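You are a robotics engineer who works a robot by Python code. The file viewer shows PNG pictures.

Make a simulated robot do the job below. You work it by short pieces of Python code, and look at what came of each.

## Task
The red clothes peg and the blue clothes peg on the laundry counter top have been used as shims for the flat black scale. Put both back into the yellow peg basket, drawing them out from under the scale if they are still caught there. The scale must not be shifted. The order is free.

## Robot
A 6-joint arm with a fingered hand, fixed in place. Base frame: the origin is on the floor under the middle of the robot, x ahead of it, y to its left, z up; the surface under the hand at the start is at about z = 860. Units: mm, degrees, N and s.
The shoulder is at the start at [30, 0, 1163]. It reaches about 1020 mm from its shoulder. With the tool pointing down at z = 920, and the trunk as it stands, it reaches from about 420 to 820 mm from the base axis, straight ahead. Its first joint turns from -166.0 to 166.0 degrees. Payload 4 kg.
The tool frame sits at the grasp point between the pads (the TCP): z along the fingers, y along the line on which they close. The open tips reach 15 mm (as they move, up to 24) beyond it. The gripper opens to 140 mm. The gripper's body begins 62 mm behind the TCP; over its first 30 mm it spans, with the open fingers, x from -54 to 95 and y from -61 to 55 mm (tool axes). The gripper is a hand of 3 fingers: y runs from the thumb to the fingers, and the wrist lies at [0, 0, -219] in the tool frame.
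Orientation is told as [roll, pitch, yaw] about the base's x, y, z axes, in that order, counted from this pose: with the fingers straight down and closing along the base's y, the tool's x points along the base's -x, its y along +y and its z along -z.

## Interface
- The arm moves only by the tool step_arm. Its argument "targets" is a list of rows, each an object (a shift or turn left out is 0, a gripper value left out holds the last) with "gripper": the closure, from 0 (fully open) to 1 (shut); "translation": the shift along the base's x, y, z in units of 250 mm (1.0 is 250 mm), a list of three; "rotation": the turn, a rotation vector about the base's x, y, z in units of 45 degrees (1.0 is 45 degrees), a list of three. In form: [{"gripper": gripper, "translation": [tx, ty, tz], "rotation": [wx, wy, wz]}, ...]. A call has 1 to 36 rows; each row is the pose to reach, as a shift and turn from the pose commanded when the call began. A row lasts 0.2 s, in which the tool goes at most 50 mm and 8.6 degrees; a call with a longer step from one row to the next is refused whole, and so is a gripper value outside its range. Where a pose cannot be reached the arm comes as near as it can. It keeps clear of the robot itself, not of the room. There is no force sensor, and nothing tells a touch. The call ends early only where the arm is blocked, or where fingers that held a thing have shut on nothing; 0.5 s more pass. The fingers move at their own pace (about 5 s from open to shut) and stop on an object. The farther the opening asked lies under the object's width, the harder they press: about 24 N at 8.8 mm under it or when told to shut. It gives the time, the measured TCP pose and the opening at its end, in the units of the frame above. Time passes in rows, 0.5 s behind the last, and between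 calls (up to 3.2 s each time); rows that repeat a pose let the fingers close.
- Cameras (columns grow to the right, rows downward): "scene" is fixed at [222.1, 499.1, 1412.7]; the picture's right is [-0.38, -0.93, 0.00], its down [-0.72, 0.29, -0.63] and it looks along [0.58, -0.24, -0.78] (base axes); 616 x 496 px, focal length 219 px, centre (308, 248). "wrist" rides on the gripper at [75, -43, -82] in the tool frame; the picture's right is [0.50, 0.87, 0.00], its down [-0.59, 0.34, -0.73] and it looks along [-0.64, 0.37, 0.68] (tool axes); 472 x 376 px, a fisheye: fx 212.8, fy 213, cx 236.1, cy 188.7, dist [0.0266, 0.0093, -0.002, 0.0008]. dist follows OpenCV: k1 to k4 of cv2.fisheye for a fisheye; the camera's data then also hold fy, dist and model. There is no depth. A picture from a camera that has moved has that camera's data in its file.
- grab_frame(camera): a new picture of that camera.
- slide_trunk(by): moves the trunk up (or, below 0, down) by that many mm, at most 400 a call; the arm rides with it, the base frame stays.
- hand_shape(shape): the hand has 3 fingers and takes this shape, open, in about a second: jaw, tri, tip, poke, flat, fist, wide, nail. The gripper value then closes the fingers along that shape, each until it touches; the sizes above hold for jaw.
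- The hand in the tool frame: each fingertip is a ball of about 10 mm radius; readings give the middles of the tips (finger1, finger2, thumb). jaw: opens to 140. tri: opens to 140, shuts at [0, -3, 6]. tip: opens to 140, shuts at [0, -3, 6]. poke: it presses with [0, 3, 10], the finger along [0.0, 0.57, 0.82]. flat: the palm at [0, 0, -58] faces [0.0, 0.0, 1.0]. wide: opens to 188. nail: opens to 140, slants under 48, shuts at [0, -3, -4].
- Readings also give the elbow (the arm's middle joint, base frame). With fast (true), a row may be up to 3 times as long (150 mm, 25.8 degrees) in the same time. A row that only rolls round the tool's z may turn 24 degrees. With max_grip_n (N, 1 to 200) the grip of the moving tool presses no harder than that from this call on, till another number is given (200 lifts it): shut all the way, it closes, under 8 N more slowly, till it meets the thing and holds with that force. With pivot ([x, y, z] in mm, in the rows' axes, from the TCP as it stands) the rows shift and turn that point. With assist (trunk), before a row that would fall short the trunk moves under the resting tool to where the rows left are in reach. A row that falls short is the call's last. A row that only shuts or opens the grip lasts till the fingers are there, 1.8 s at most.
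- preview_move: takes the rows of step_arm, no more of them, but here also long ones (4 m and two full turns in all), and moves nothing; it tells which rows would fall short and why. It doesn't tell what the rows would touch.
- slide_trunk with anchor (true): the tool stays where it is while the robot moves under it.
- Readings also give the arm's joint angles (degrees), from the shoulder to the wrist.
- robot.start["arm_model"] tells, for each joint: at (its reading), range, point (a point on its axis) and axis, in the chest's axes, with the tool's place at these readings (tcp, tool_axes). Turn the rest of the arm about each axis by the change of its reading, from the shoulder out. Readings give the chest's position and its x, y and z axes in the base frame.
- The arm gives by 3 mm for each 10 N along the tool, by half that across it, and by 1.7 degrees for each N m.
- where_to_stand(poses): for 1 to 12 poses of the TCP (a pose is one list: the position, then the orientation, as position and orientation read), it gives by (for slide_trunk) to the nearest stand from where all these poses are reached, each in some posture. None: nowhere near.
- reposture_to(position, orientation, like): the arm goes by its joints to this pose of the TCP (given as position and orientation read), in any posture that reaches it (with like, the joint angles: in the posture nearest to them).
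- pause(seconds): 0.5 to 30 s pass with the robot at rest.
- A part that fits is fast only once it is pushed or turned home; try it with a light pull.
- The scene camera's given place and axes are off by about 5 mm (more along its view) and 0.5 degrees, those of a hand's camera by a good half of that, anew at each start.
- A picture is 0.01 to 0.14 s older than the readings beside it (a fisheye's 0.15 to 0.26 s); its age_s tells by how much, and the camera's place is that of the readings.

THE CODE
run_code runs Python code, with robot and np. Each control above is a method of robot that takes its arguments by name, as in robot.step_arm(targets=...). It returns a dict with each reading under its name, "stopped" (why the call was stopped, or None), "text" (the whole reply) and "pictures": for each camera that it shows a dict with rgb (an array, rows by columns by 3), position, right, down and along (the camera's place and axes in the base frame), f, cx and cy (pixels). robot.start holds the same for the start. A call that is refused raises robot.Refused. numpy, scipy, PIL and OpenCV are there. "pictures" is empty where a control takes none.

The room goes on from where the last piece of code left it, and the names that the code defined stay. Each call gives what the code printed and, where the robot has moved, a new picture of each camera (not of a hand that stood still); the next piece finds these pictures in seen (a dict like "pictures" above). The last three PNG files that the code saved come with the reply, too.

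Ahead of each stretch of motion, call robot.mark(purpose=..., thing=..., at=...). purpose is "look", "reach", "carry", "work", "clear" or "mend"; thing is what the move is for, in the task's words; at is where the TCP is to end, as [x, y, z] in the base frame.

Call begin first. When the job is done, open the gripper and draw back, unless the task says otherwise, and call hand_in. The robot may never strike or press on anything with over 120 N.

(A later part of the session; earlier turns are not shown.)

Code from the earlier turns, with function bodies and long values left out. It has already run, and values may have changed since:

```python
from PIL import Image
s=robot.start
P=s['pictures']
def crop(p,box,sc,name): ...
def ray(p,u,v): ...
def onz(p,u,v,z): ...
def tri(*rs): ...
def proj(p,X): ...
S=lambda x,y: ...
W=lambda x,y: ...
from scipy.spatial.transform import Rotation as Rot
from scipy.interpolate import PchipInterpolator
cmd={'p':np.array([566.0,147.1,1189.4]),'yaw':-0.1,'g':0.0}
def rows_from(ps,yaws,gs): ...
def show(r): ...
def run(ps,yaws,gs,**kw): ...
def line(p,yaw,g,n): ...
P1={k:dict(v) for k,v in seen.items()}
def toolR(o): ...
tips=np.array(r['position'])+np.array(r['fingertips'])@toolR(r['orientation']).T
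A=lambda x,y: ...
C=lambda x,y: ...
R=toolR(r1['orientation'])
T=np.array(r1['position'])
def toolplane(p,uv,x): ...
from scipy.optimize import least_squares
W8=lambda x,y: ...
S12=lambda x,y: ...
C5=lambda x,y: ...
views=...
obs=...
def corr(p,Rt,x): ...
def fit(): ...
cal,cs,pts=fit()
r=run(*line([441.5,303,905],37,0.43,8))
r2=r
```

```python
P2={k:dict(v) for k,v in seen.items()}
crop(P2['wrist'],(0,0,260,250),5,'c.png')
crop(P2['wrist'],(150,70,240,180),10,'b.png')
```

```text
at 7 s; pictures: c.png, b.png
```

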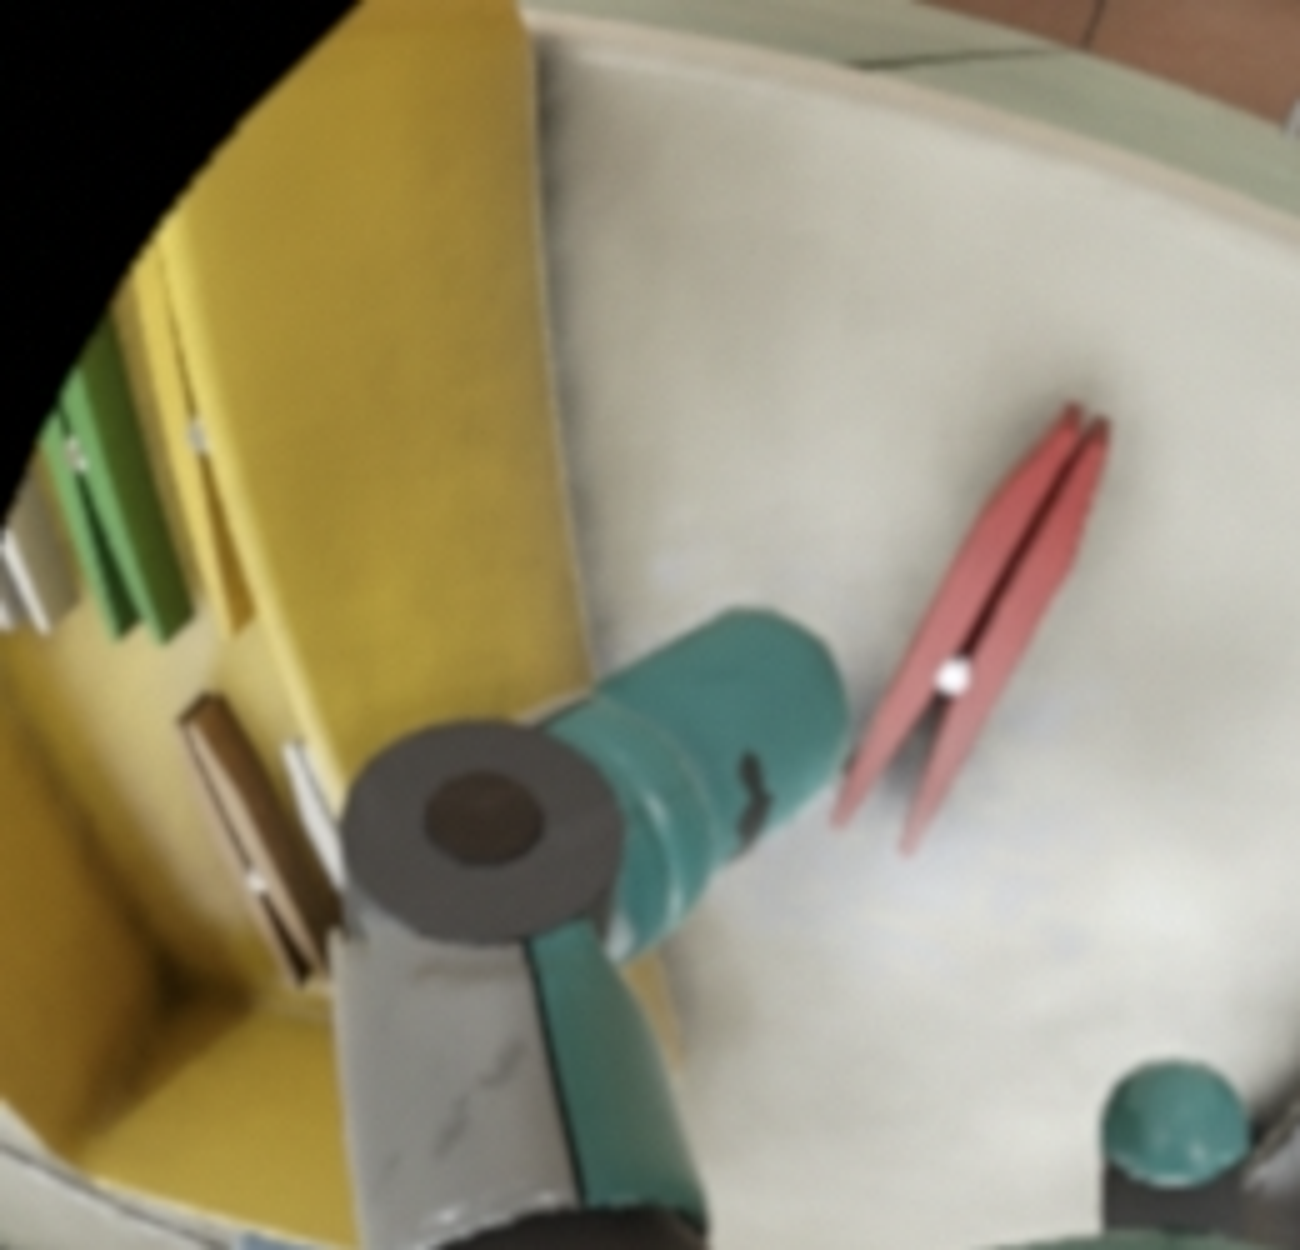

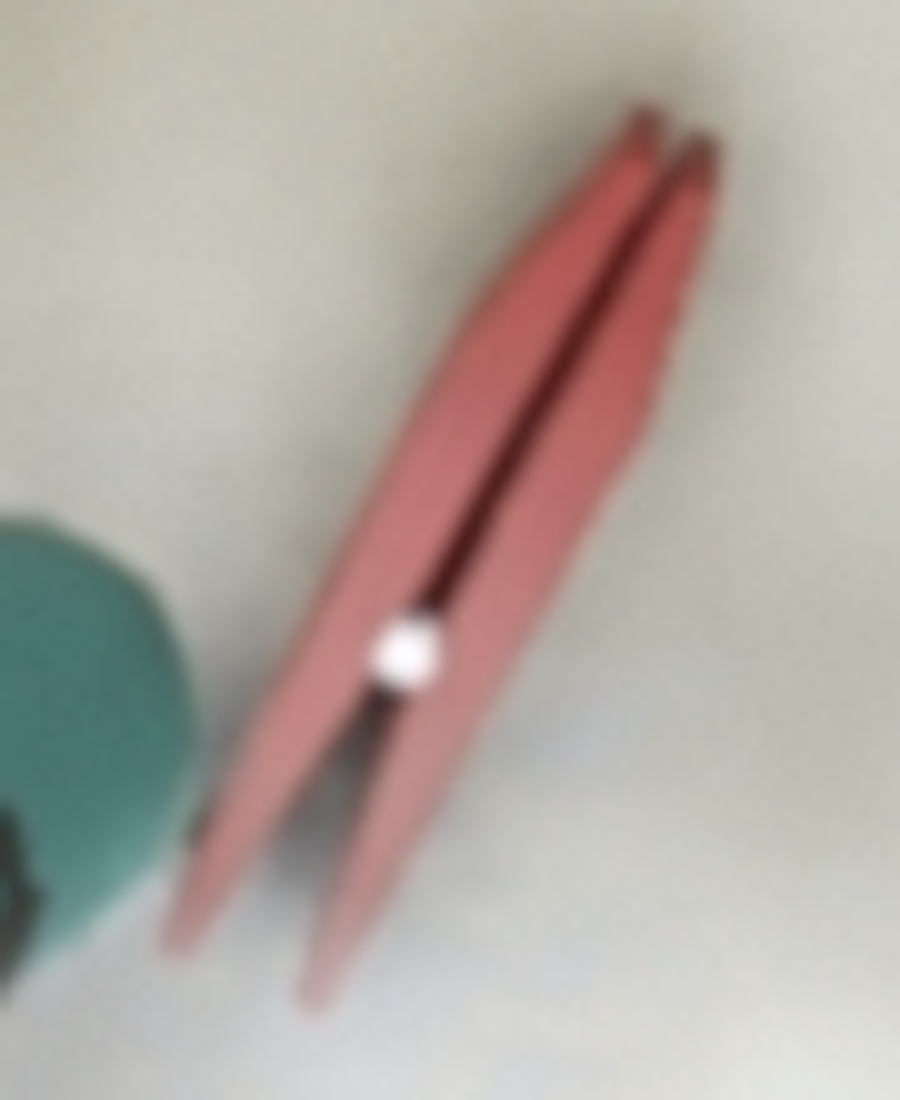

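```python
T2=np.array(r2['position']);R2=toolR(r2['orientation'])
views['w2']=(P2['wrist'],T2,R2)
D=lambda x,y:(150+x/10-.5,70+y/10-.5)
obs['red']['w2']=D(406,654);obs['rnose']['w2']=D(668,158);obs['rtail']['w2']=D(245,985)
obs['green']['w2']=C5(74,453);obs['yel']['w2']=C5(198,436);obs['tan']['w2']=C5(256,880);obs['tann']['w2']=C5(188,716);obs['bk1']['w2']=C5(68,1178)
cal,cs,pts=fit()
c2=cs['w2']
tl=lambda X:R2.T@(X-T2)
for c in [(668,158),(245,985),(470,320),(648,425),(320,600),(500,690)]: print(c,tl(onz(c2,*D(*c),pts['red'][2]-.5)))
for a in [(540,200),(590,680),(685,1060)]: print('wall foot',onz(c2,*C5(*a),860),tl(onz(c2,*C5(*a),860)))
for a in [(190,230),(345,780)]: print('wall top outer',onz(c2,*C5(*a),919),tl(onz(c2,*C5(*a),919)))
def tp(p,uv,x):
    o,d=ray(p,*uv); o=R2.T@(o-T2); d=R2.T@d; return o+d*(x-o[0])/d[0]
for a,x in [((484,818),11),((342,830),10),((850,715),0)]: print(tp(corr(P2['wrist'],R2,cal),C5(*a),x))
# peg height from green tail edge
top=onz(c2,*C5(165,643),pts['green'][2]-.5)
for h in (8,9,10,11,12): print(h,(proj(c2,top-[0,0,h])+.5)*5,'obs 193,617')
top=onz(c2,*D(640,145),pts['red'][2]-.5)
for h in (8,9,10,11,12): print(h,(proj(c2,top-[0,0,h])+.5-[150,70])*10,'obs 648,103')
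```

```text
cost 9.422171050073628 [2.94, 0.48, -3.87, 0.17, 0.08, 0.05, 1.47, 2.46, -1.66, -0.14, -0.04, -0.0, 0.08, 0.14, 0.16, 0.05, -0.03, -0.0, -0.06, -0.82, 0.24, -0.03, -0.04, -0.09, -0.11, 0.48, -0.3, 0.01, 0.05, 0.1]
red [463.  282.6 869.7]
rnose [433.3 260.2 866.2]
rtail [489.7 302.5 869.6]
green [560.9 180.3 872.3]
yel [536.1 195.3 872.9]
tan [608.3 253.5 872.5]
tann [585.9 222.6 871.2]
bk4 [570.9 340.1 918. ]
bk1 [687.3 262.5 919.8]
bk3 [466.1 180.4 920.6]
bk2 [583.3 103.6 921.6]
bnose [281.7 568.4 867.1]
btail [292.7 498.6 865.6]
scT [374.3 353.4 881.1]
disp [333.1 392.4 876.9]
(668, 158) [ 34.5 -29.2  35.2]
(245, 985) [-37.2 -28.9  34.9]
(470, 320) [ 20.  -34.8  35.2]
(648, 425) [ 18.6 -22.3  35.2]
(320, 600) [ -2.6 -35.6  35. ]
(500, 690) [ -3.6 -22.2  35.1]
wall foot [479.  203.3 860. ] [  31.6 -101.9   44.2]
wall foot [519.1 261.9 860. ] [-35.7 -79.3  43.9]
wall foot [571.7 342.9 860. ] [-126.6  -46.5   43.6]
wall top outer [471.2 195.8 919. ] [  42.6 -102.9  -14.7]
wall top outer [500.3 239.4 919. ] [ -6.9 -85.7 -14.9]
[ 11.  -64.9 -28. ]
[ 10.  -74.8 -33.3]
[  0.  -40.3  14.2]
8 [[193.9 615.9]] obs 193,617
9 [[197.5 612.6]] obs 193,617
10 [[201.  609.4]] obs 193,617
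11 [[204.5 606.1]] obs 193,617
12 [[208.  602.9]] obs 193,617
8 [[651.  101.8]] obs 648,103
9 [[652.4  96.7]] obs 648,103
10 [[653.6  91.6]] obs 648,103
11 [[654.9  86.7]] obs 648,103
12 [[656.2  81.8]] obs 648,103
at 7 s; pictures: none, as the robot has not moved
```

```python
sh=np.array([np.cos(np.radians(37)),np.sin(np.radians(37)),0]); th=np.array([sh[1],-sh[0],0])
p=cmd['p']+5.5*th-2.5*sh; p[2]=879
robot.mark(purpose='reach',thing='red clothes peg',at=p.tolist())
r=run(*line(p,37,1-63/140,5))
```

```text
{'stopped': None, 'time': 8.3, 'position': [443.0, 298.2, 878.4], 'orientation': [0.2, 0.3, 37.1], 'gripper_width': 64.1, 'shape': 'nail', 'fingertips': [[36.0, 21.7, 2.5], [-35.7, 20.9, 2.0], [0.0, -42.2, 2.1]], 'joint angles': [-35.8, 48.4, 0.0, 155.8, 0.1, 90.3, -91.3], 'elbow': [250.2, 159.9, 1402.4], 'chest position': [0.1, 0.7, 1163.3]}
at 8 s; pictures: scene, wrist
```

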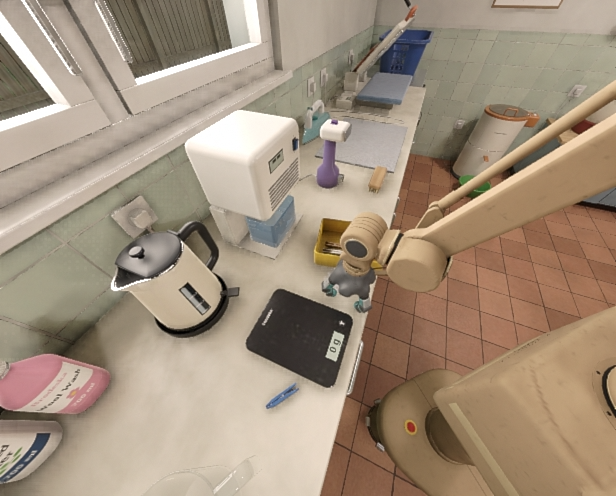

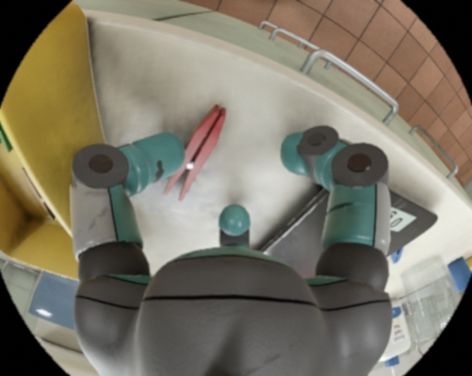

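```python
def intool(r,uv,z):
    Rr=toolR(r['orientation']);Tr=np.array(r['position'])
    X=onz(corr(seen['wrist'],Rr,cal),*uv,z); return X,Rr.T@(X-Tr)
print(intool(r,(190,166),869))
p0=cmd['p'].copy()
zs=[876,874.5,873,871.5,870,869]; ws=[63,60,56,52,48,44]
robot.mark(purpose='reach',thing='red clothes peg',at=[p0[0],p0[1],869])
r=run([[p0[0],p0[1],z] for z in zs],[37]*6,[1-w/140 for w in ws])
```

```text
(array([464.4, 284. , 869. ]), array([ -8.5, -24.3,   9.3]))
{'stopped': None, 'time': 9.9, 'position': [443.1, 298.4, 868.4], 'orientation': [0.2, 0.3, 37.1], 'gripper_width': 43.5, 'shape': 'nail', 'fingertips': [[28.2, 15.7, -4.4], [-27.6, 15.8, -3.9], [-0.1, -33.1, -4.2]], 'joint angles': [-35.8, 49.9, 0.0, 156.9, 0.1, 90.3, -91.3], 'elbow': [253.7, 161.6, 1395.8], 'chest position': [0.2, 0.8, 1163.3]}
at 10 s; pictures: scene, wrist
```

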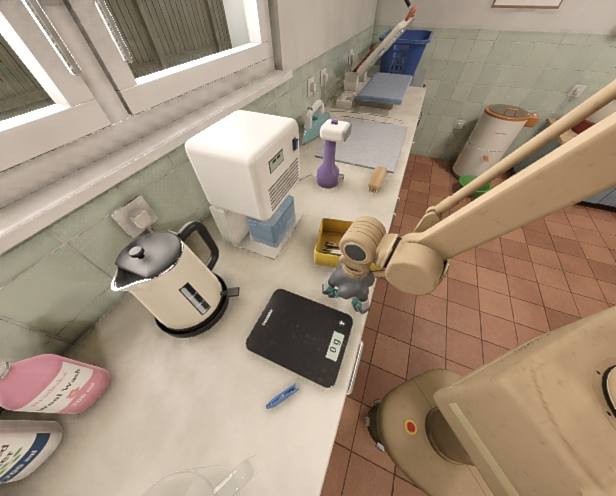

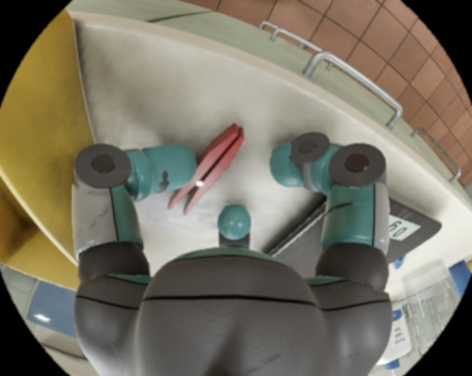

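```python
for uv in [(199.5,183.5),(238,128),(177,211)]: print(intool(r,uv,868.5))
for uv in [(82,80),(92,140)]: print(intool(r,uv,860.5))
crop(seen['wrist'],(70,80,390,260),4,'a.png')
```

```text
(array([460.3, 291.4, 868.5]), array([ -9.5, -16. ,  -0.2]))
(array([426.2, 266.6, 868.5]), array([ 32.7, -15.1,   0. ]))
(array([488.2, 308.4, 868.5]), array([-41.9, -19.2,  -0.4]))
(array([484.8, 210.4, 860.5]), array([ 19.8, -95.4,   7.7]))
(array([507.1, 239.9, 860.5]), array([-15.9, -85.3,   7.5]))
at 10 s; pictures: a.png
```

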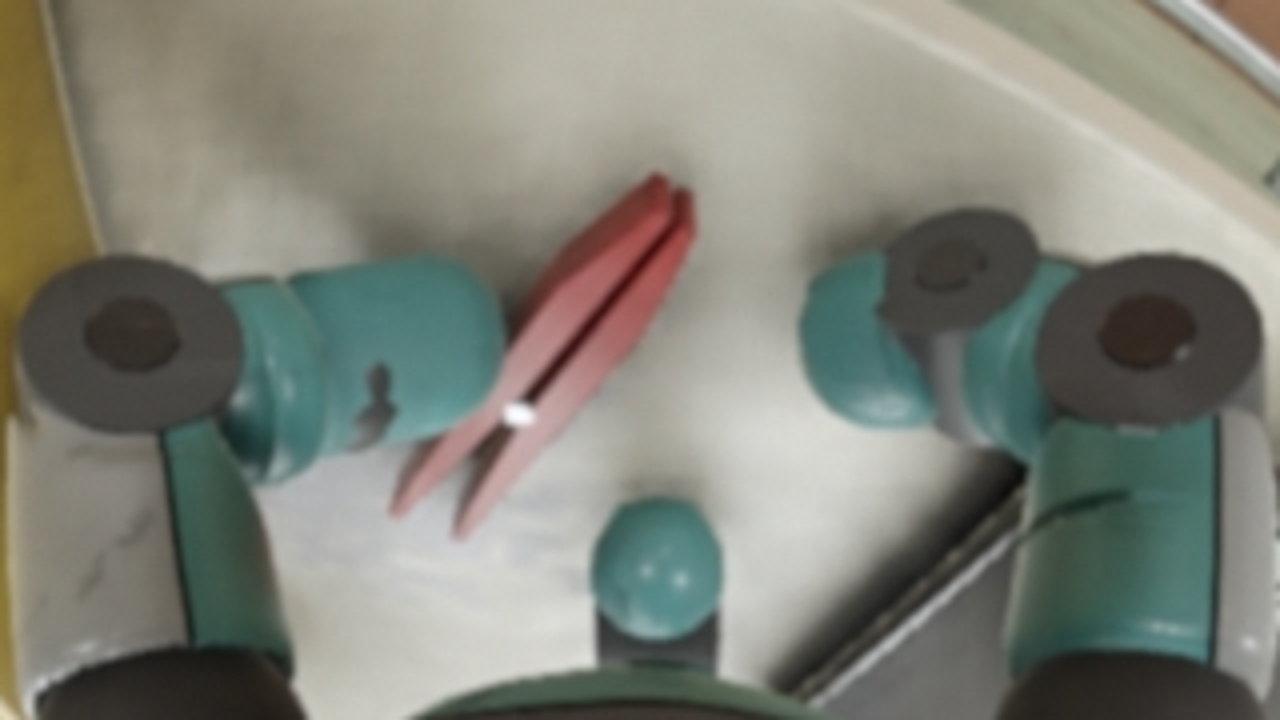

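```python
E=lambda x,y:(70+x/4-.5,80+y/4-.5)
for z in (867,869,871):
    a=intool(r,E(676,205),z)[0];b=intool(r,E(428,527),z)[0]
    print(z,np.linalg.norm(a-b),np.linalg.norm(onz(c2,*D(668,158),z)-onz(c2,*D(245,985),z)),np.linalg.norm(onz(cs['w1'],*C(620,168),z)-onz(cs['w1'],*C(208,812),z)))
n=np.array([-.837,.548,0])
for z in (858,860,862,864):
    print(z,[round(float(intool(r,E(*a),z)[0]@n),1) for a in [(48,0),(102,245)]],[round(float(onz(c2,*C5(*a),z)@n),1) for a in [(543,200),(593,680)]],[round(float(onz(cs['w1'],*A(*a),z)@n),1) for a in [(412,20),(408,350)]])
```

```text
867 75.4166110881897 73.08679152533145 73.33916401302655
869 73.66218421349099 71.86839853632331 72.4404896007119
871 71.90775733879234 70.65000554731513 71.54181518839727
858 [-292.6, -292.9] [-290.2, -291.6] [-288.9, -289.1]
860 [-291.1, -291.3] [-289.1, -290.4] [-288.4, -288.6]
862 [-289.6, -289.8] [-288.0, -289.3] [-288.0, -288.1]
864 [-288.1, -288.3] [-286.8, -288.1] [-287.5, -287.6]
at 10 s; pictures: none, as the robot has not moved
```

```python
p=cmd['p']+1.5*sh+1.0*th; p[2]=867.5
robot.mark(purpose='reach',thing='red clothes peg',at=p.tolist())
r=run([p,p],[37,37],[1-40/140,1.0],max_grip_n=6)
```

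```text
{'stopped': None, 'time': 11.9, 'position': [444.8, 297.5, 867.3], 'orientation': [0.2, 0.3, 37.1], 'gripper_width': 20.2, 'shape': 'nail', 'fingertips': [[14.7, 9.0, -3.3], [-13.9, 7.6, -4.8], [0.3, -21.0, -4.6]], 'joint angles': [-35.6, 50.2, 0.0, 156.9, 0.1, 90.3, -91.5], 'elbow': [256.1, 163.2, 1395.2], 'chest position': [0.2, 0.8, 1163.3]}
at 12 s; pictures: scene, wrist
```

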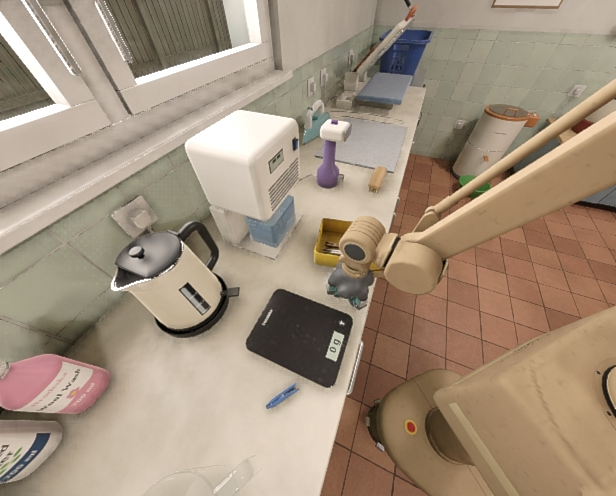

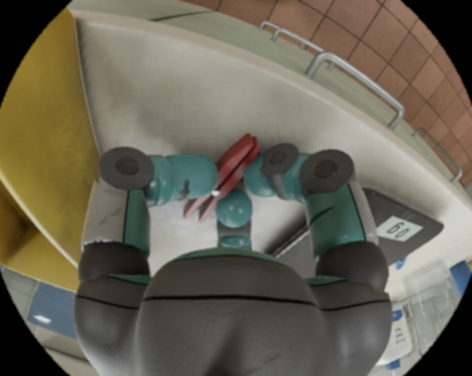

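```python
crop(seen['wrist'],(150,110,310,250),7,'a.png')
p=cmd['p'].copy()
zs=[872,880,888,896,906,918,930,940,945]
robot.mark(purpose='carry',thing='red clothes peg',at=[p[0],p[1],945])
r=run([[p[0],p[1],z] for z in zs],[37]*9,[1]*9)
crop(robot.grab_frame(camera='wrist')['pictures']['wrist'],(150,110,310,250),7,'b.png')
```

```text
{'stopped': None, 'time': 14.2, 'position': [445.0, 298.2, 944.8], 'orientation': [0.2, 0.3, 37.1], 'gripper_width': 20.4, 'shape': 'nail', 'fingertips': [[14.7, 9.0, -3.3], [-14.1, 7.7, -4.4], [0.6, -19.5, -5.8]], 'joint angles': [-35.6, 38.9, 0.0, 147.0, 0.1, 90.3, -91.5], 'elbow': [215.2, 131.7, 1444.6], 'chest position': [0.1, 0.7, 1163.3]}
at 14 s; pictures: scene, wrist, a.png, b.png
```

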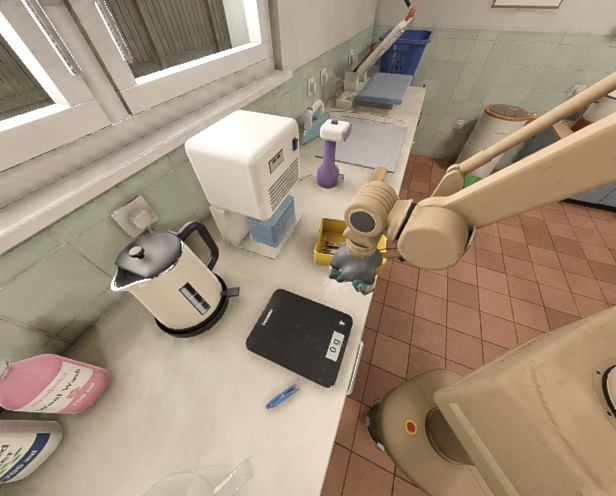

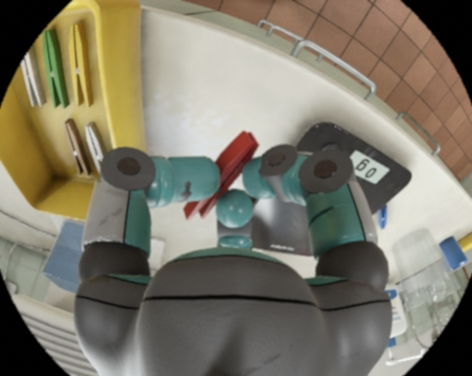

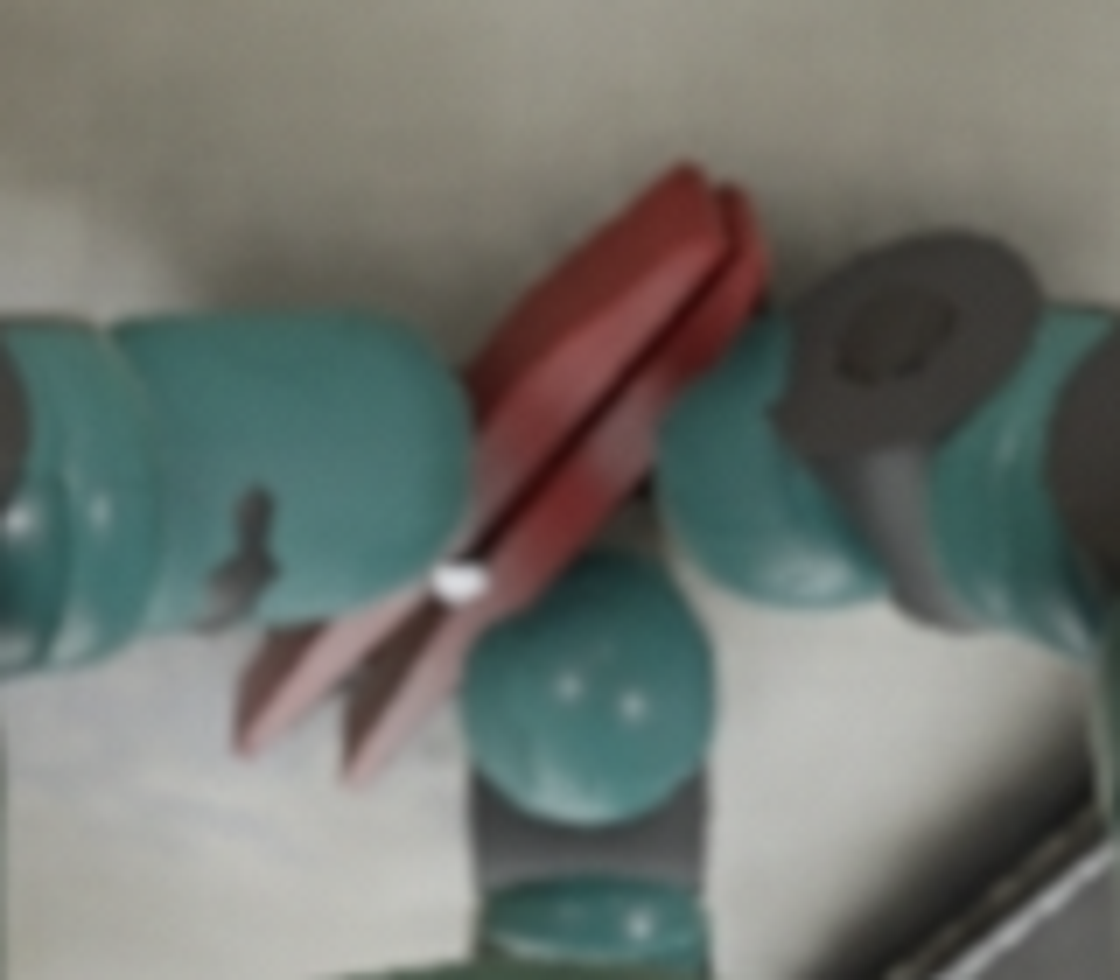

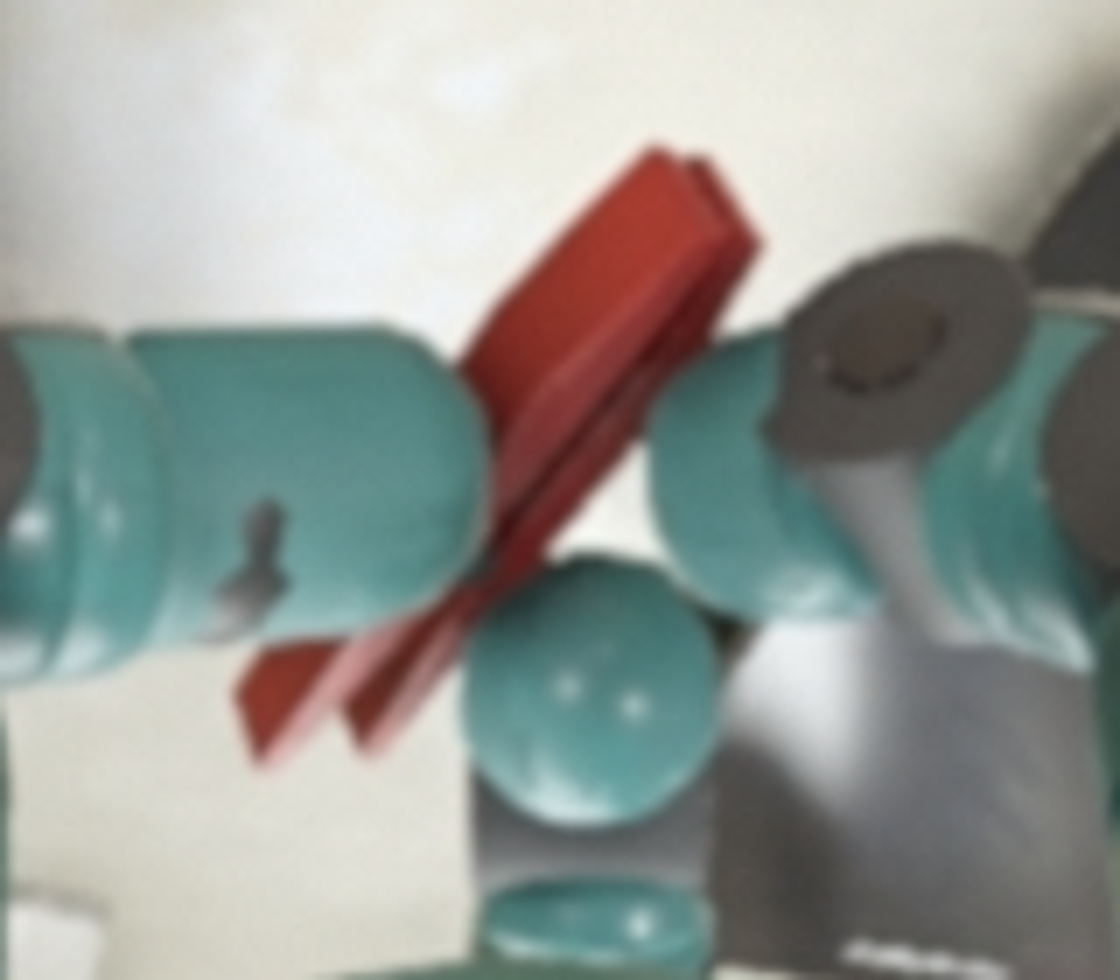

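```python
bc=np.array([576.9,221.6,0]);bu=np.array([.548,.837,0]);bv=np.array([.837,-.548,0])
def path(wps,yaw,g,n):
    w=np.array([cmd['p']]+[np.array(a,float) for a in wps]); d=np.r_[0,np.cumsum(np.linalg.norm(np.diff(w,axis=0),axis=1))]
    t=np.arange(1,n+1)/n; t=t*t*(3-2*t)
    return list(PchipInterpolator(d/d[-1],w)(t)),[cmd['yaw']+(yaw-cmd['yaw'])*a for a in t],[g]*n
q=bc+19*bu-11*bv
robot.mark(purpose='carry',thing='red clothes peg',at=[q[0],q[1],915])
mid=q+0.2*(cmd['p']-q); mid[2]=943
r=run(*path([mid,[q[0],q[1],915]],57,1,10))
```

```text
{'stopped': None, 'time': 16.6, 'position': [577.8, 243.3, 913.9], 'orientation': [-0.1, -0.1, 57.0], 'gripper_width': 20.3, 'shape': 'nail', 'fingertips': [[14.7, 9.0, -3.3], [-14.1, 7.7, -4.4], [0.6, -19.5, -5.8]], 'joint angles': [-24.0, 51.1, 0.0, 140.1, -0.1, 89.9, -122.9], 'elbow': [289.8, 115.3, 1392.4], 'chest position': [0.2, 0.8, 1163.3]}
at 17 s; pictures: scene, wrist
```

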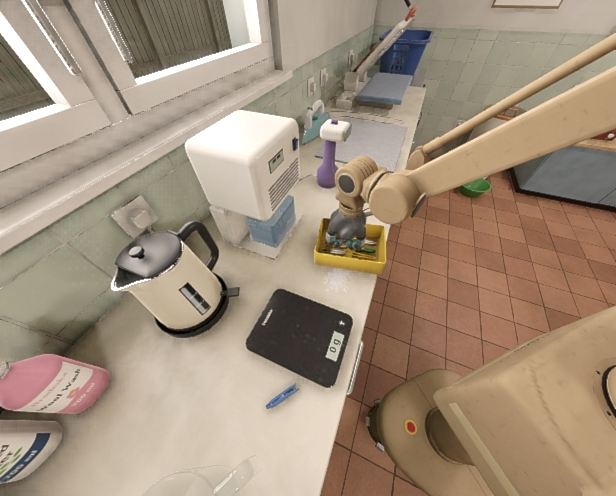

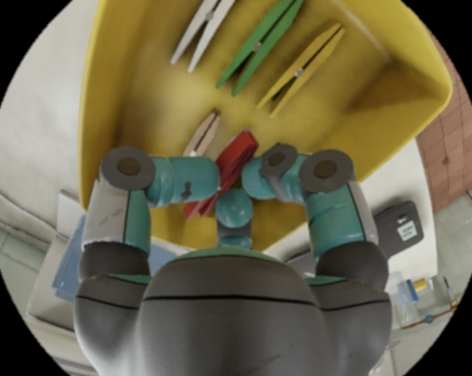

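```python
for uv in [(85,100),(83,170),(96,20),(448,100),(400,150),(355,182),(425,35)]: print(uv,intool(r,uv,920))
for uv in [(258,46),(298,73),(209,15),(217,111)]: print(uv,intool(r,uv,872.5))
```

```text
(85, 100) (array([639.4, 182. , 920. ]), array([ 17.8, -85.1,  -6. ]))
(83, 170) (array([664.8, 222. , 920. ]), array([-29.6, -84.5,  -5.9]))
(96, 20) (array([621.4, 151.6, 920. ]), array([ 53.2, -86.5,  -6. ]))
(448, 100) (array([466.8, 183.1, 920. ]), array([111. ,  60.3,  -6.4]))
(400, 150) (array([485.8, 216.6, 920. ]), array([72.5, 62.6, -6.3]))
(355, 182) (array([507. , 240.7, 920. ]), array([40.7, 57.9, -6.3]))
(425, 35) (array([496.5, 157. , 920. ]), array([116.6,  21.2,  -6.3]))
(258, 46) (array([560.8, 179.1, 872.5]), array([ 63.2, -20.6,  41.3]))
(298, 73) (array([536.9, 195.2, 872.5]), array([62.7,  8.1, 41.3]))
(209, 15) (array([586. , 160. , 872.5]), array([ 65.5, -52.2,  41.4]))
(217, 111) (array([587.4, 219.7, 872.5]), array([ 14.6, -20.8,  41.4]))
at 17 s; pictures: none, as the robot has not moved
```

```python
p=cmd['p']+0.5*bv; p[2]=881.5
robot.mark(purpose='carry',thing='red clothes peg',at=p.tolist())
r=run(*line(p,57,1,5))
robot.mark(purpose='clear',thing='red clothes peg',at=p.tolist())
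r=run([p],[57],[1-35/140])
```

```text
{'stopped': None, 'time': 17.9, 'position': [578.0, 244.2, 880.8], 'orientation': [0.0, 0.0, 56.8], 'gripper_width': 20.3, 'shape': 'nail', 'fingertips': [[14.7, 9.0, -3.3], [-14.1, 7.7, -4.4], [0.6, -19.5, -5.8]], 'joint angles': [-24.0, 55.3, 0.0, 143.4, -0.1, 89.9, -122.9], 'elbow': [303.6, 120.7, 1367.9], 'chest position': [0.3, 0.8, 1163.3]}
{'stopped': None, 'time': 18.9, 'position': [578.0, 244.1, 881.1], 'orientation': [0.0, 0.0, 56.8], 'gripper_width': 35.1, 'shape': 'nail', 'fingertips': [[24.5, 13.2, -4.3], [-24.1, 14.2, -3.7], [-0.8, -28.1, -4.8]], 'joint angles': [-24.0, 55.2, 0.0, 143.4, -0.1, 89.9, -122.9], 'elbow': [304.6, 121.3, 1372.4], 'chest position': [0.2, 0.7, 1163.3]}
at 19 s; pictures: scene, wrist
```

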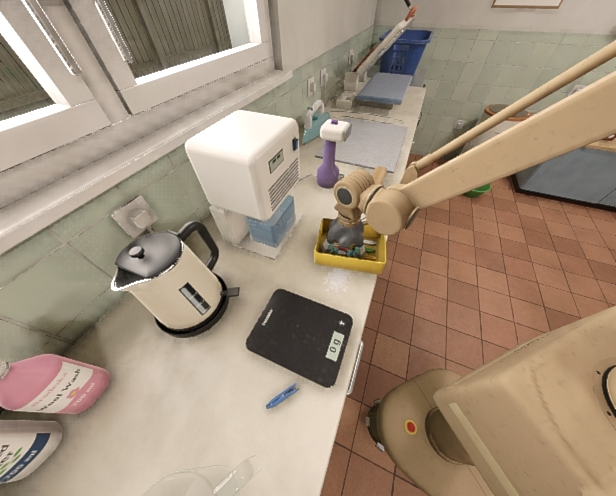

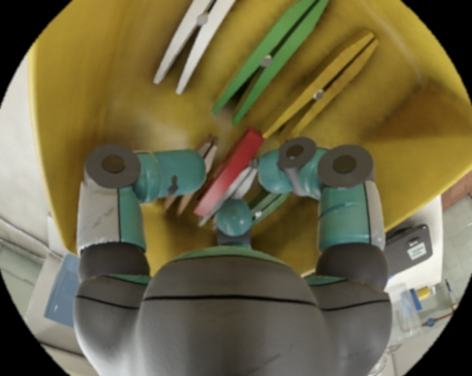

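```python
def cropc(p,box,sc,name,lo=2,hi=98):
    im=Image.fromarray(p['rgb']).crop(box); a=np.array(im.resize((im.width*sc,im.height*sc),Image.BICUBIC)).astype(float)
    l,h=np.percentile(a,[lo,hi]); Image.fromarray(np.clip((a-l)/(h-l)*255,0,255).astype('uint8')).save(name)
cropc(P['scene'],(120,420,300,496),7,'a.png',0.3,99.9)
cropc(P1['wrist'],(360,190,472,340),7,'b.png',15,99.5)
cropc(P2['wrist'],(360,190,472,340),7,'c.png',15,99.5)
```

```text
at 19 s; pictures: a.png, b.png, c.png
```

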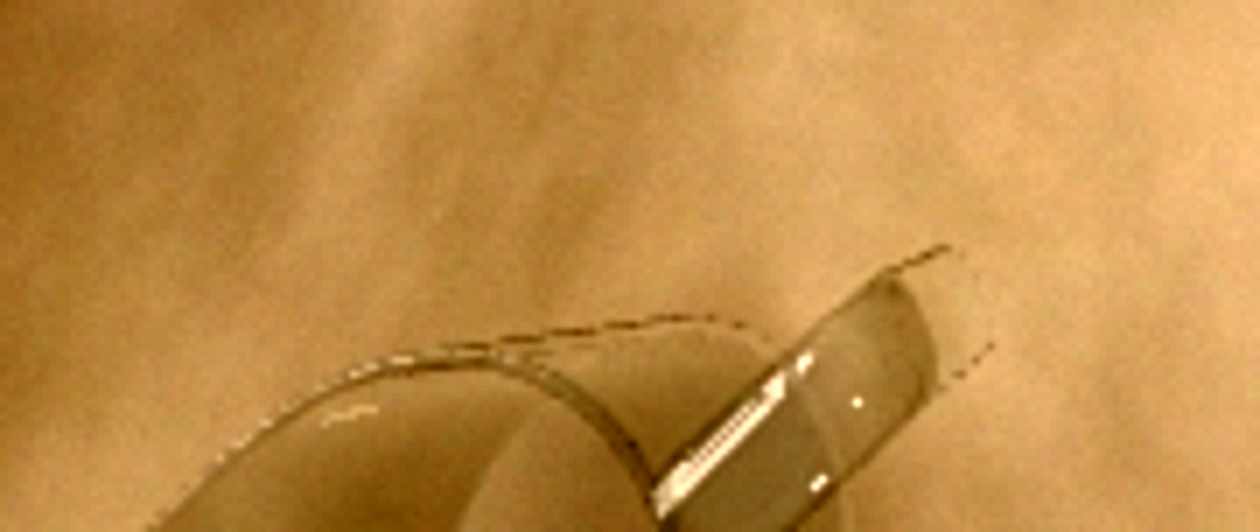

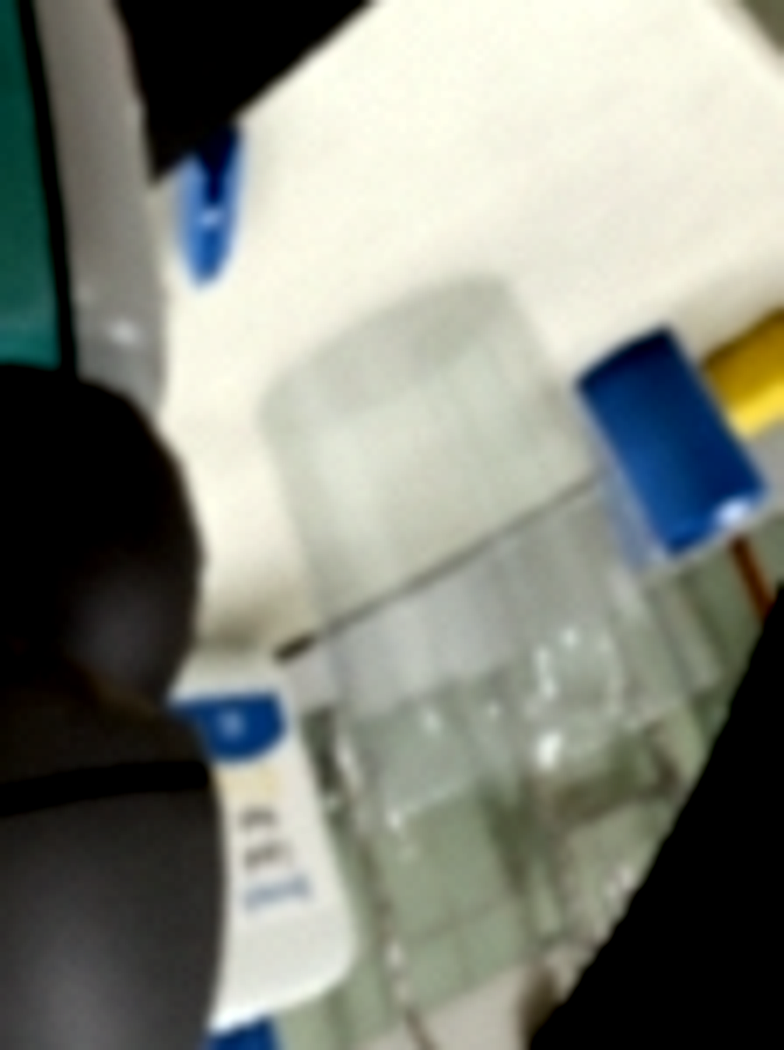

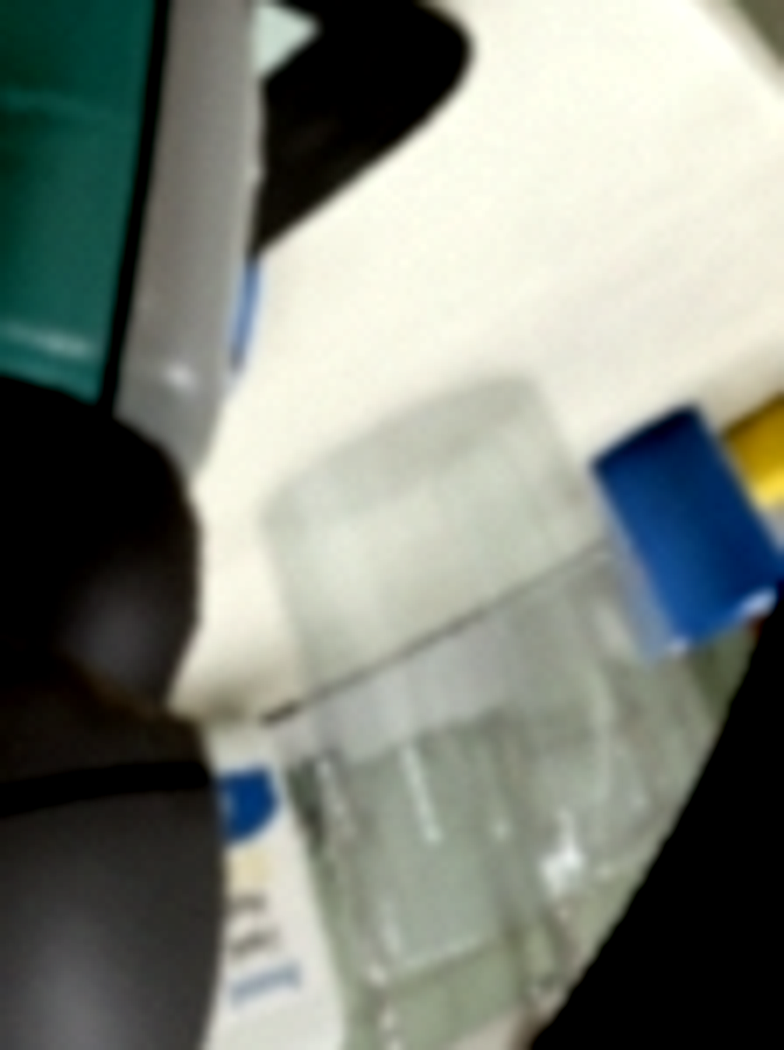

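```python
J=lambda x,y:(120+x/7-.5,420+y/7-.5); K7=lambda x,y:(360+x/7-.5,190+y/7-.5)
for a in [(700,318),(790,365),(850,520),(465,525),(520,425)]: print('base',onz(cs['s'],*J(*a),861))
for a in [(260,420),(510,285),(380,305)]: print('base w',onz(cs['w1'],*K7(*a),861))
for z in (900,950,980,1000,1020,1040):
    print(z,'handle end',onz(cs['s'],*J(950,245),z)[:2],onz(cs['s'],*J(995,345),z)[:2],'bend',onz(cs['s'],*J(890,275),z)[:2],'root',onz(cs['s'],*J(660,505),z)[:2],'rim',onz(cs['s'],*J(450,352),z)[:2],onz(cs['s'],*J(280,410),z)[:2],onz(cs['s'],*J(150,525),z)[:2],
      (proj(cs['w1'],onz(cs['s'],*J(890,275),z))+.5-[360,190])*7)
```

```text
base [231.6 668.9 861. ]
base [214.5 649.1 861. ]
base [182.5 640.2 861. ]
base [216.5 726.5 861. ]
base [229. 713. 861.]
base w [224.5 719.9 861. ]
base w [134.1 677.7 861. ]
base w [197.1 650.9 861. ]
900 handle end [221.3 598.9] [200.5 593.1] bend [221.6 613.5] root [203.8 669.4] rim [247.4 712.2] [252.  749.1] [243.5 775.8] [[398.6 386. ]]
950 handle end [221.7 589.1] [202.9 583.9] bend [221.9 602.3] root [205.9 652.7] rim [245.2 691.3] [249.4 724.6] [241.7 748.6] [[479.6 532.5]]
980 handle end [221.9 583.3] [204.3 578.4] bend [222.1 595.6] root [207.2 642.7] rim [243.8 678.8] [247.8 709.9] [240.6 732.3] [[529.6 629.7]]
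1000 handle end [222.1 579.4] [205.3 574.7] bend [222.3 591.1] root [208.  636.1] rim [243.  670.4] [246.7 700.1] [239.9 721.5] [[563.3 698.3]]
1020 handle end [222.2 575.5] [206.3 571. ] bend [222.4 586.6] root [208.8 629.4] rim [242.1 662.1] [245.7 690.3] [239.2 710.6] [[596.9 770.1]]
1040 handle end [222.4 571.6] [207.2 567.4] bend [222.5 582.1] root [209.7 622.7] rim [241.2 653.7] [244.6 680.4] [238.4 699.8] [[630.4 844.9]]
at 19 s; pictures: none, as the robot has not moved
```

```python
p=cmd['p'].copy()
L=path([[p[0],p[1],925],[p[0]-15,p[1]+15,953],[450,365,955],[300,513,915]],99,1-39/140,20)
ps=L[0]
# turn only once the knuckles are above the rim
i0=next(i for i,a in enumerate(ps) if a[2]>922)
t=np.clip((np.arange(20)-i0)/(19-i0),0,1); yaws=list(57+42*t*t*(3-2*t)); gs=[1-35/140 if i<=i0 else 1-39/140 for i in range(20)]
print(max(np.linalg.norm(np.diff(ps,axis=0),axis=1)))
print(robot.preview_move(targets=rows_from(ps,yaws,gs))['text'])
robot.mark(purpose='reach',thing='blue clothes peg',at=[300,513,915])
r=run(ps,yaws,gs); r3=r
```

```text
35.84850145384467
every row is in reach
fingertips at the last pose, as now bent (base frame): [[290.0, 488.0, 919.0], [282.0, 535.0, 919.0], [328.0, 518.0, 920.0]]
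{'stopped': None, 'time': 23.2, 'position': [301.6, 514.1, 915.2], 'orientation': [-0.1, 0.3, 99.2], 'gripper_width': 39.2, 'shape': 'nail', 'fingertips': [[25.7, 15.3, -4.1], [-25.4, 15.4, -4.2], [-1.0, -29.7, -5.4]], 'joint angles': [-62.3, 49.2, 0.0, 142.3, -0.3, 90.1, -126.9], 'elbow': [158.1, 246.7, 1401.3], 'chest position': [0.1, 0.9, 1163.3]}
at 23 s; pictures: scene, wrist
```

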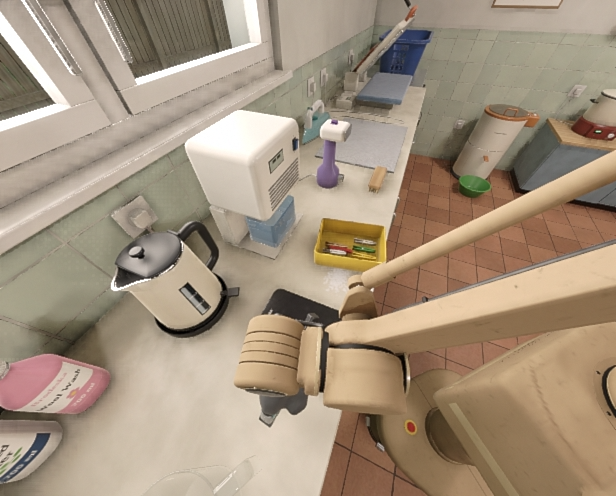

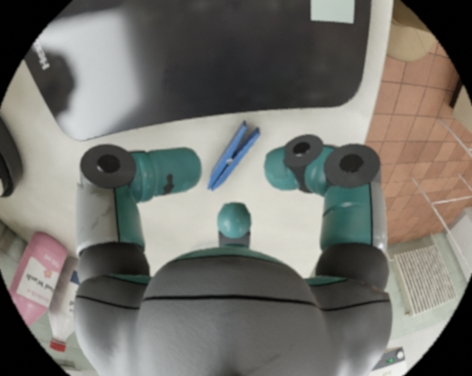

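```python
P3={k:dict(v) for k,v in seen.items()}
crop(P3['wrist'],(190,100,280,200),10,'a.png')
crop(P3['wrist'],(0,0,400,160),3,'b.png')
cropc(P3['scene'],(200,370,350,496),7,'c.png',0.3,99.9)
```

```text
at 23 s; pictures: a.png, b.png, c.png
```

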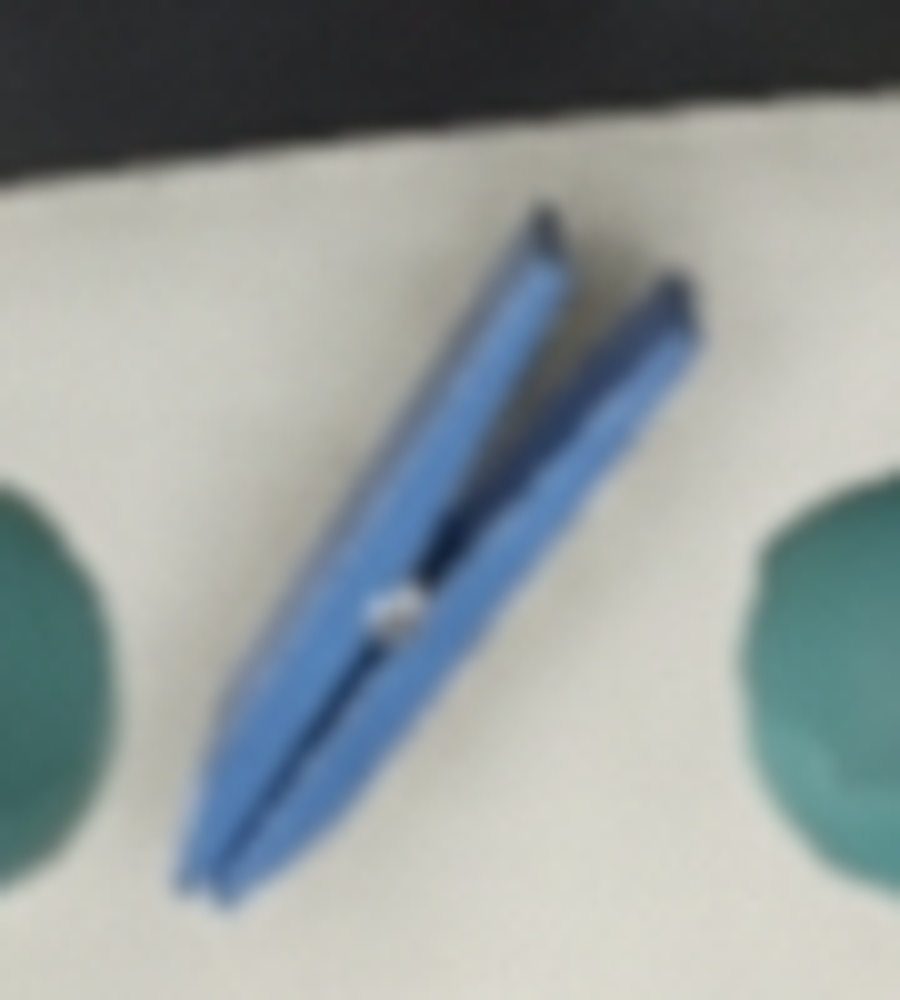

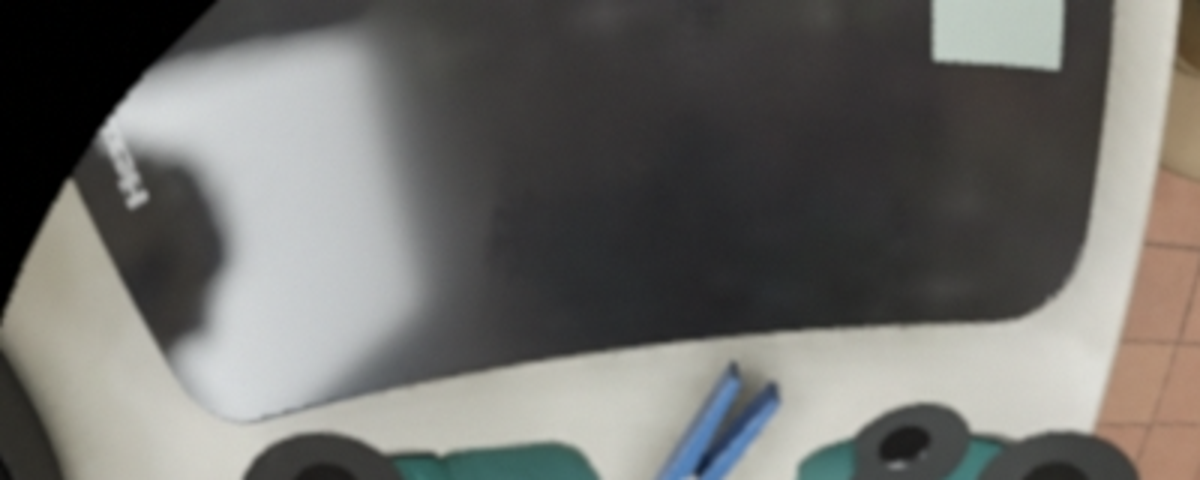

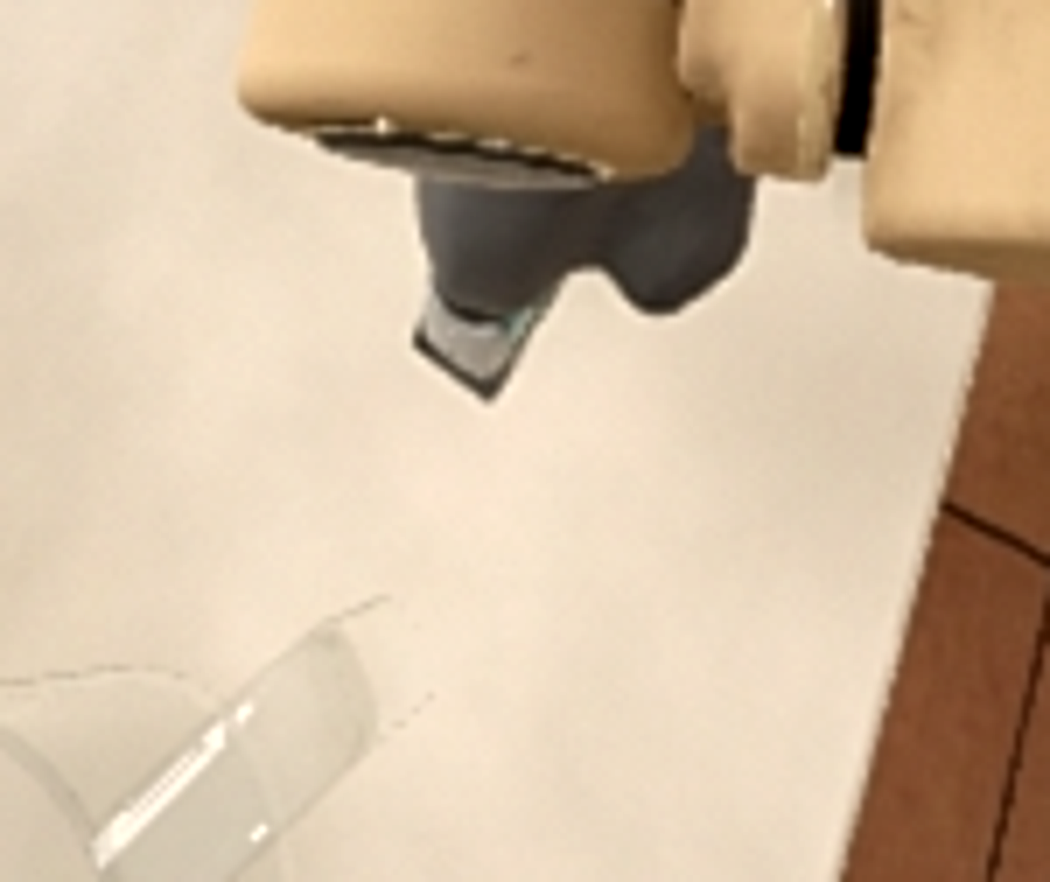

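```python
F=lambda x,y:(190+x/10-.5,100+y/10-.5)
T3=np.array(r3['position']);R3=toolR(r3['orientation'])
views['w3']=(P3['wrist'],T3,R3)
obs['blue']={'s':S(264,977),'w1':K7(209,218),'w3':F(398,616)}
obs['bnose']['w3']=F(205,897);obs['btail']['w3']=F(620,300)
obs['dc1']={'s':S(477,785),'w0':W(900,198),'w3':(933/3-.5,61/3-.5)}
obs['dc2']={'s':S(530,808),'w0':W(904,148),'w3':(1061/3-.5,71/3-.5)}
cal2,cs,pts=fit()
for z in (868,870,872):
    a=intool(r3,F(205,897),z)[0];b=intool(r3,F(620,300),z)[0]; d=a-b
    print(z,(a+b)/2,np.linalg.norm(d),np.degrees(np.arctan2(d[1],d[0])),intool(r3,F(398,616),z)[0])
for uv in [(100,135.5),(200,117),(320,107)]: print(intool(r3,uv,879)[0])
```

```text
cost 11.222058986808975 [4.51, 0.16, -6.65, 0.15, 0.05, 0.06, 0.5, 2.99, -1.39, -0.16, -0.0, 0.03, 0.03, 0.16, 0.13, 0.07, -0.02, -0.01, 0.02, -0.96, 0.29, -0.04, -0.05, -0.06, -0.01, 0.41, -0.31, 0.0, 0.04, 0.1, -0.17, 0.09, 0.02, -0.0, 0.01, -0.03]
red [463.5 283.4 869.5]
rnose [433.8 261.  866. ]
rtail [490.1 303.3 869.4]
green [561.5 181.1 871.8]
yel [536.7 196.1 872.4]
tan [608.9 254.2 872. ]
tann [586.5 223.4 870.8]
bk4 [571.3 340.7 917.8]
bk1 [687.7 263.2 919.4]
bk3 [466.6 181.1 920.1]
bk2 [584.1 104.3 920.5]
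bnose [283.1 567.5 870.3]
btail [294.1 499.3 867.7]
scT [375.2 353.9 881.7]
disp [334.2 392.7 877.8]
blue [289.4 531.3 870.1]
dc1 [322.1 422.6 880.1]
dc2 [304.4 404.5 878.7]
868 [288.6 534.  868. ] 71.68638202851507 100.13347614344246 [289. 532. 868.]
870 [289.6 532.6 870. ] 70.59989606961368 100.1334761434425 [290.  530.6 870. ]
872 [290.6 531.2 872. ] 69.51341011071227 100.13347614344246 [291.  529.3 872. ]
[386.6 563.5 879. ]
[331.5 507.5 879. ]
[278.5 452.3 879. ]
at 23 s; pictures: none, as the robot has not moved
```

```python
p=cmd['p']+np.array([282.7-301.6,530.3-514.1,0]); p[2]=867.5
robot.mark(purpose='reach',thing='blue clothes peg',at=p.tolist())
r=run(*path([[p[0],p[1],884],p],100,1-39/140,8))
```

```text
{'stopped': None, 'time': 25.1, 'position': [281.4, 530.4, 867.1], 'orientation': [0.3, 0.0, 100.2], 'gripper_width': 39.2, 'shape': 'nail', 'fingertips': [[25.7, 15.3, -4.1], [-25.4, 15.4, -4.2], [-1.0, -29.7, -5.4]], 'joint angles': [-64.5, 55.9, 0.0, 146.5, 0.2, 90.1, -125.6], 'elbow': [157.9, 274.9, 1370.2], 'chest position': [0.1, 0.9, 1163.3]}
at 25 s; pictures: scene, wrist
```

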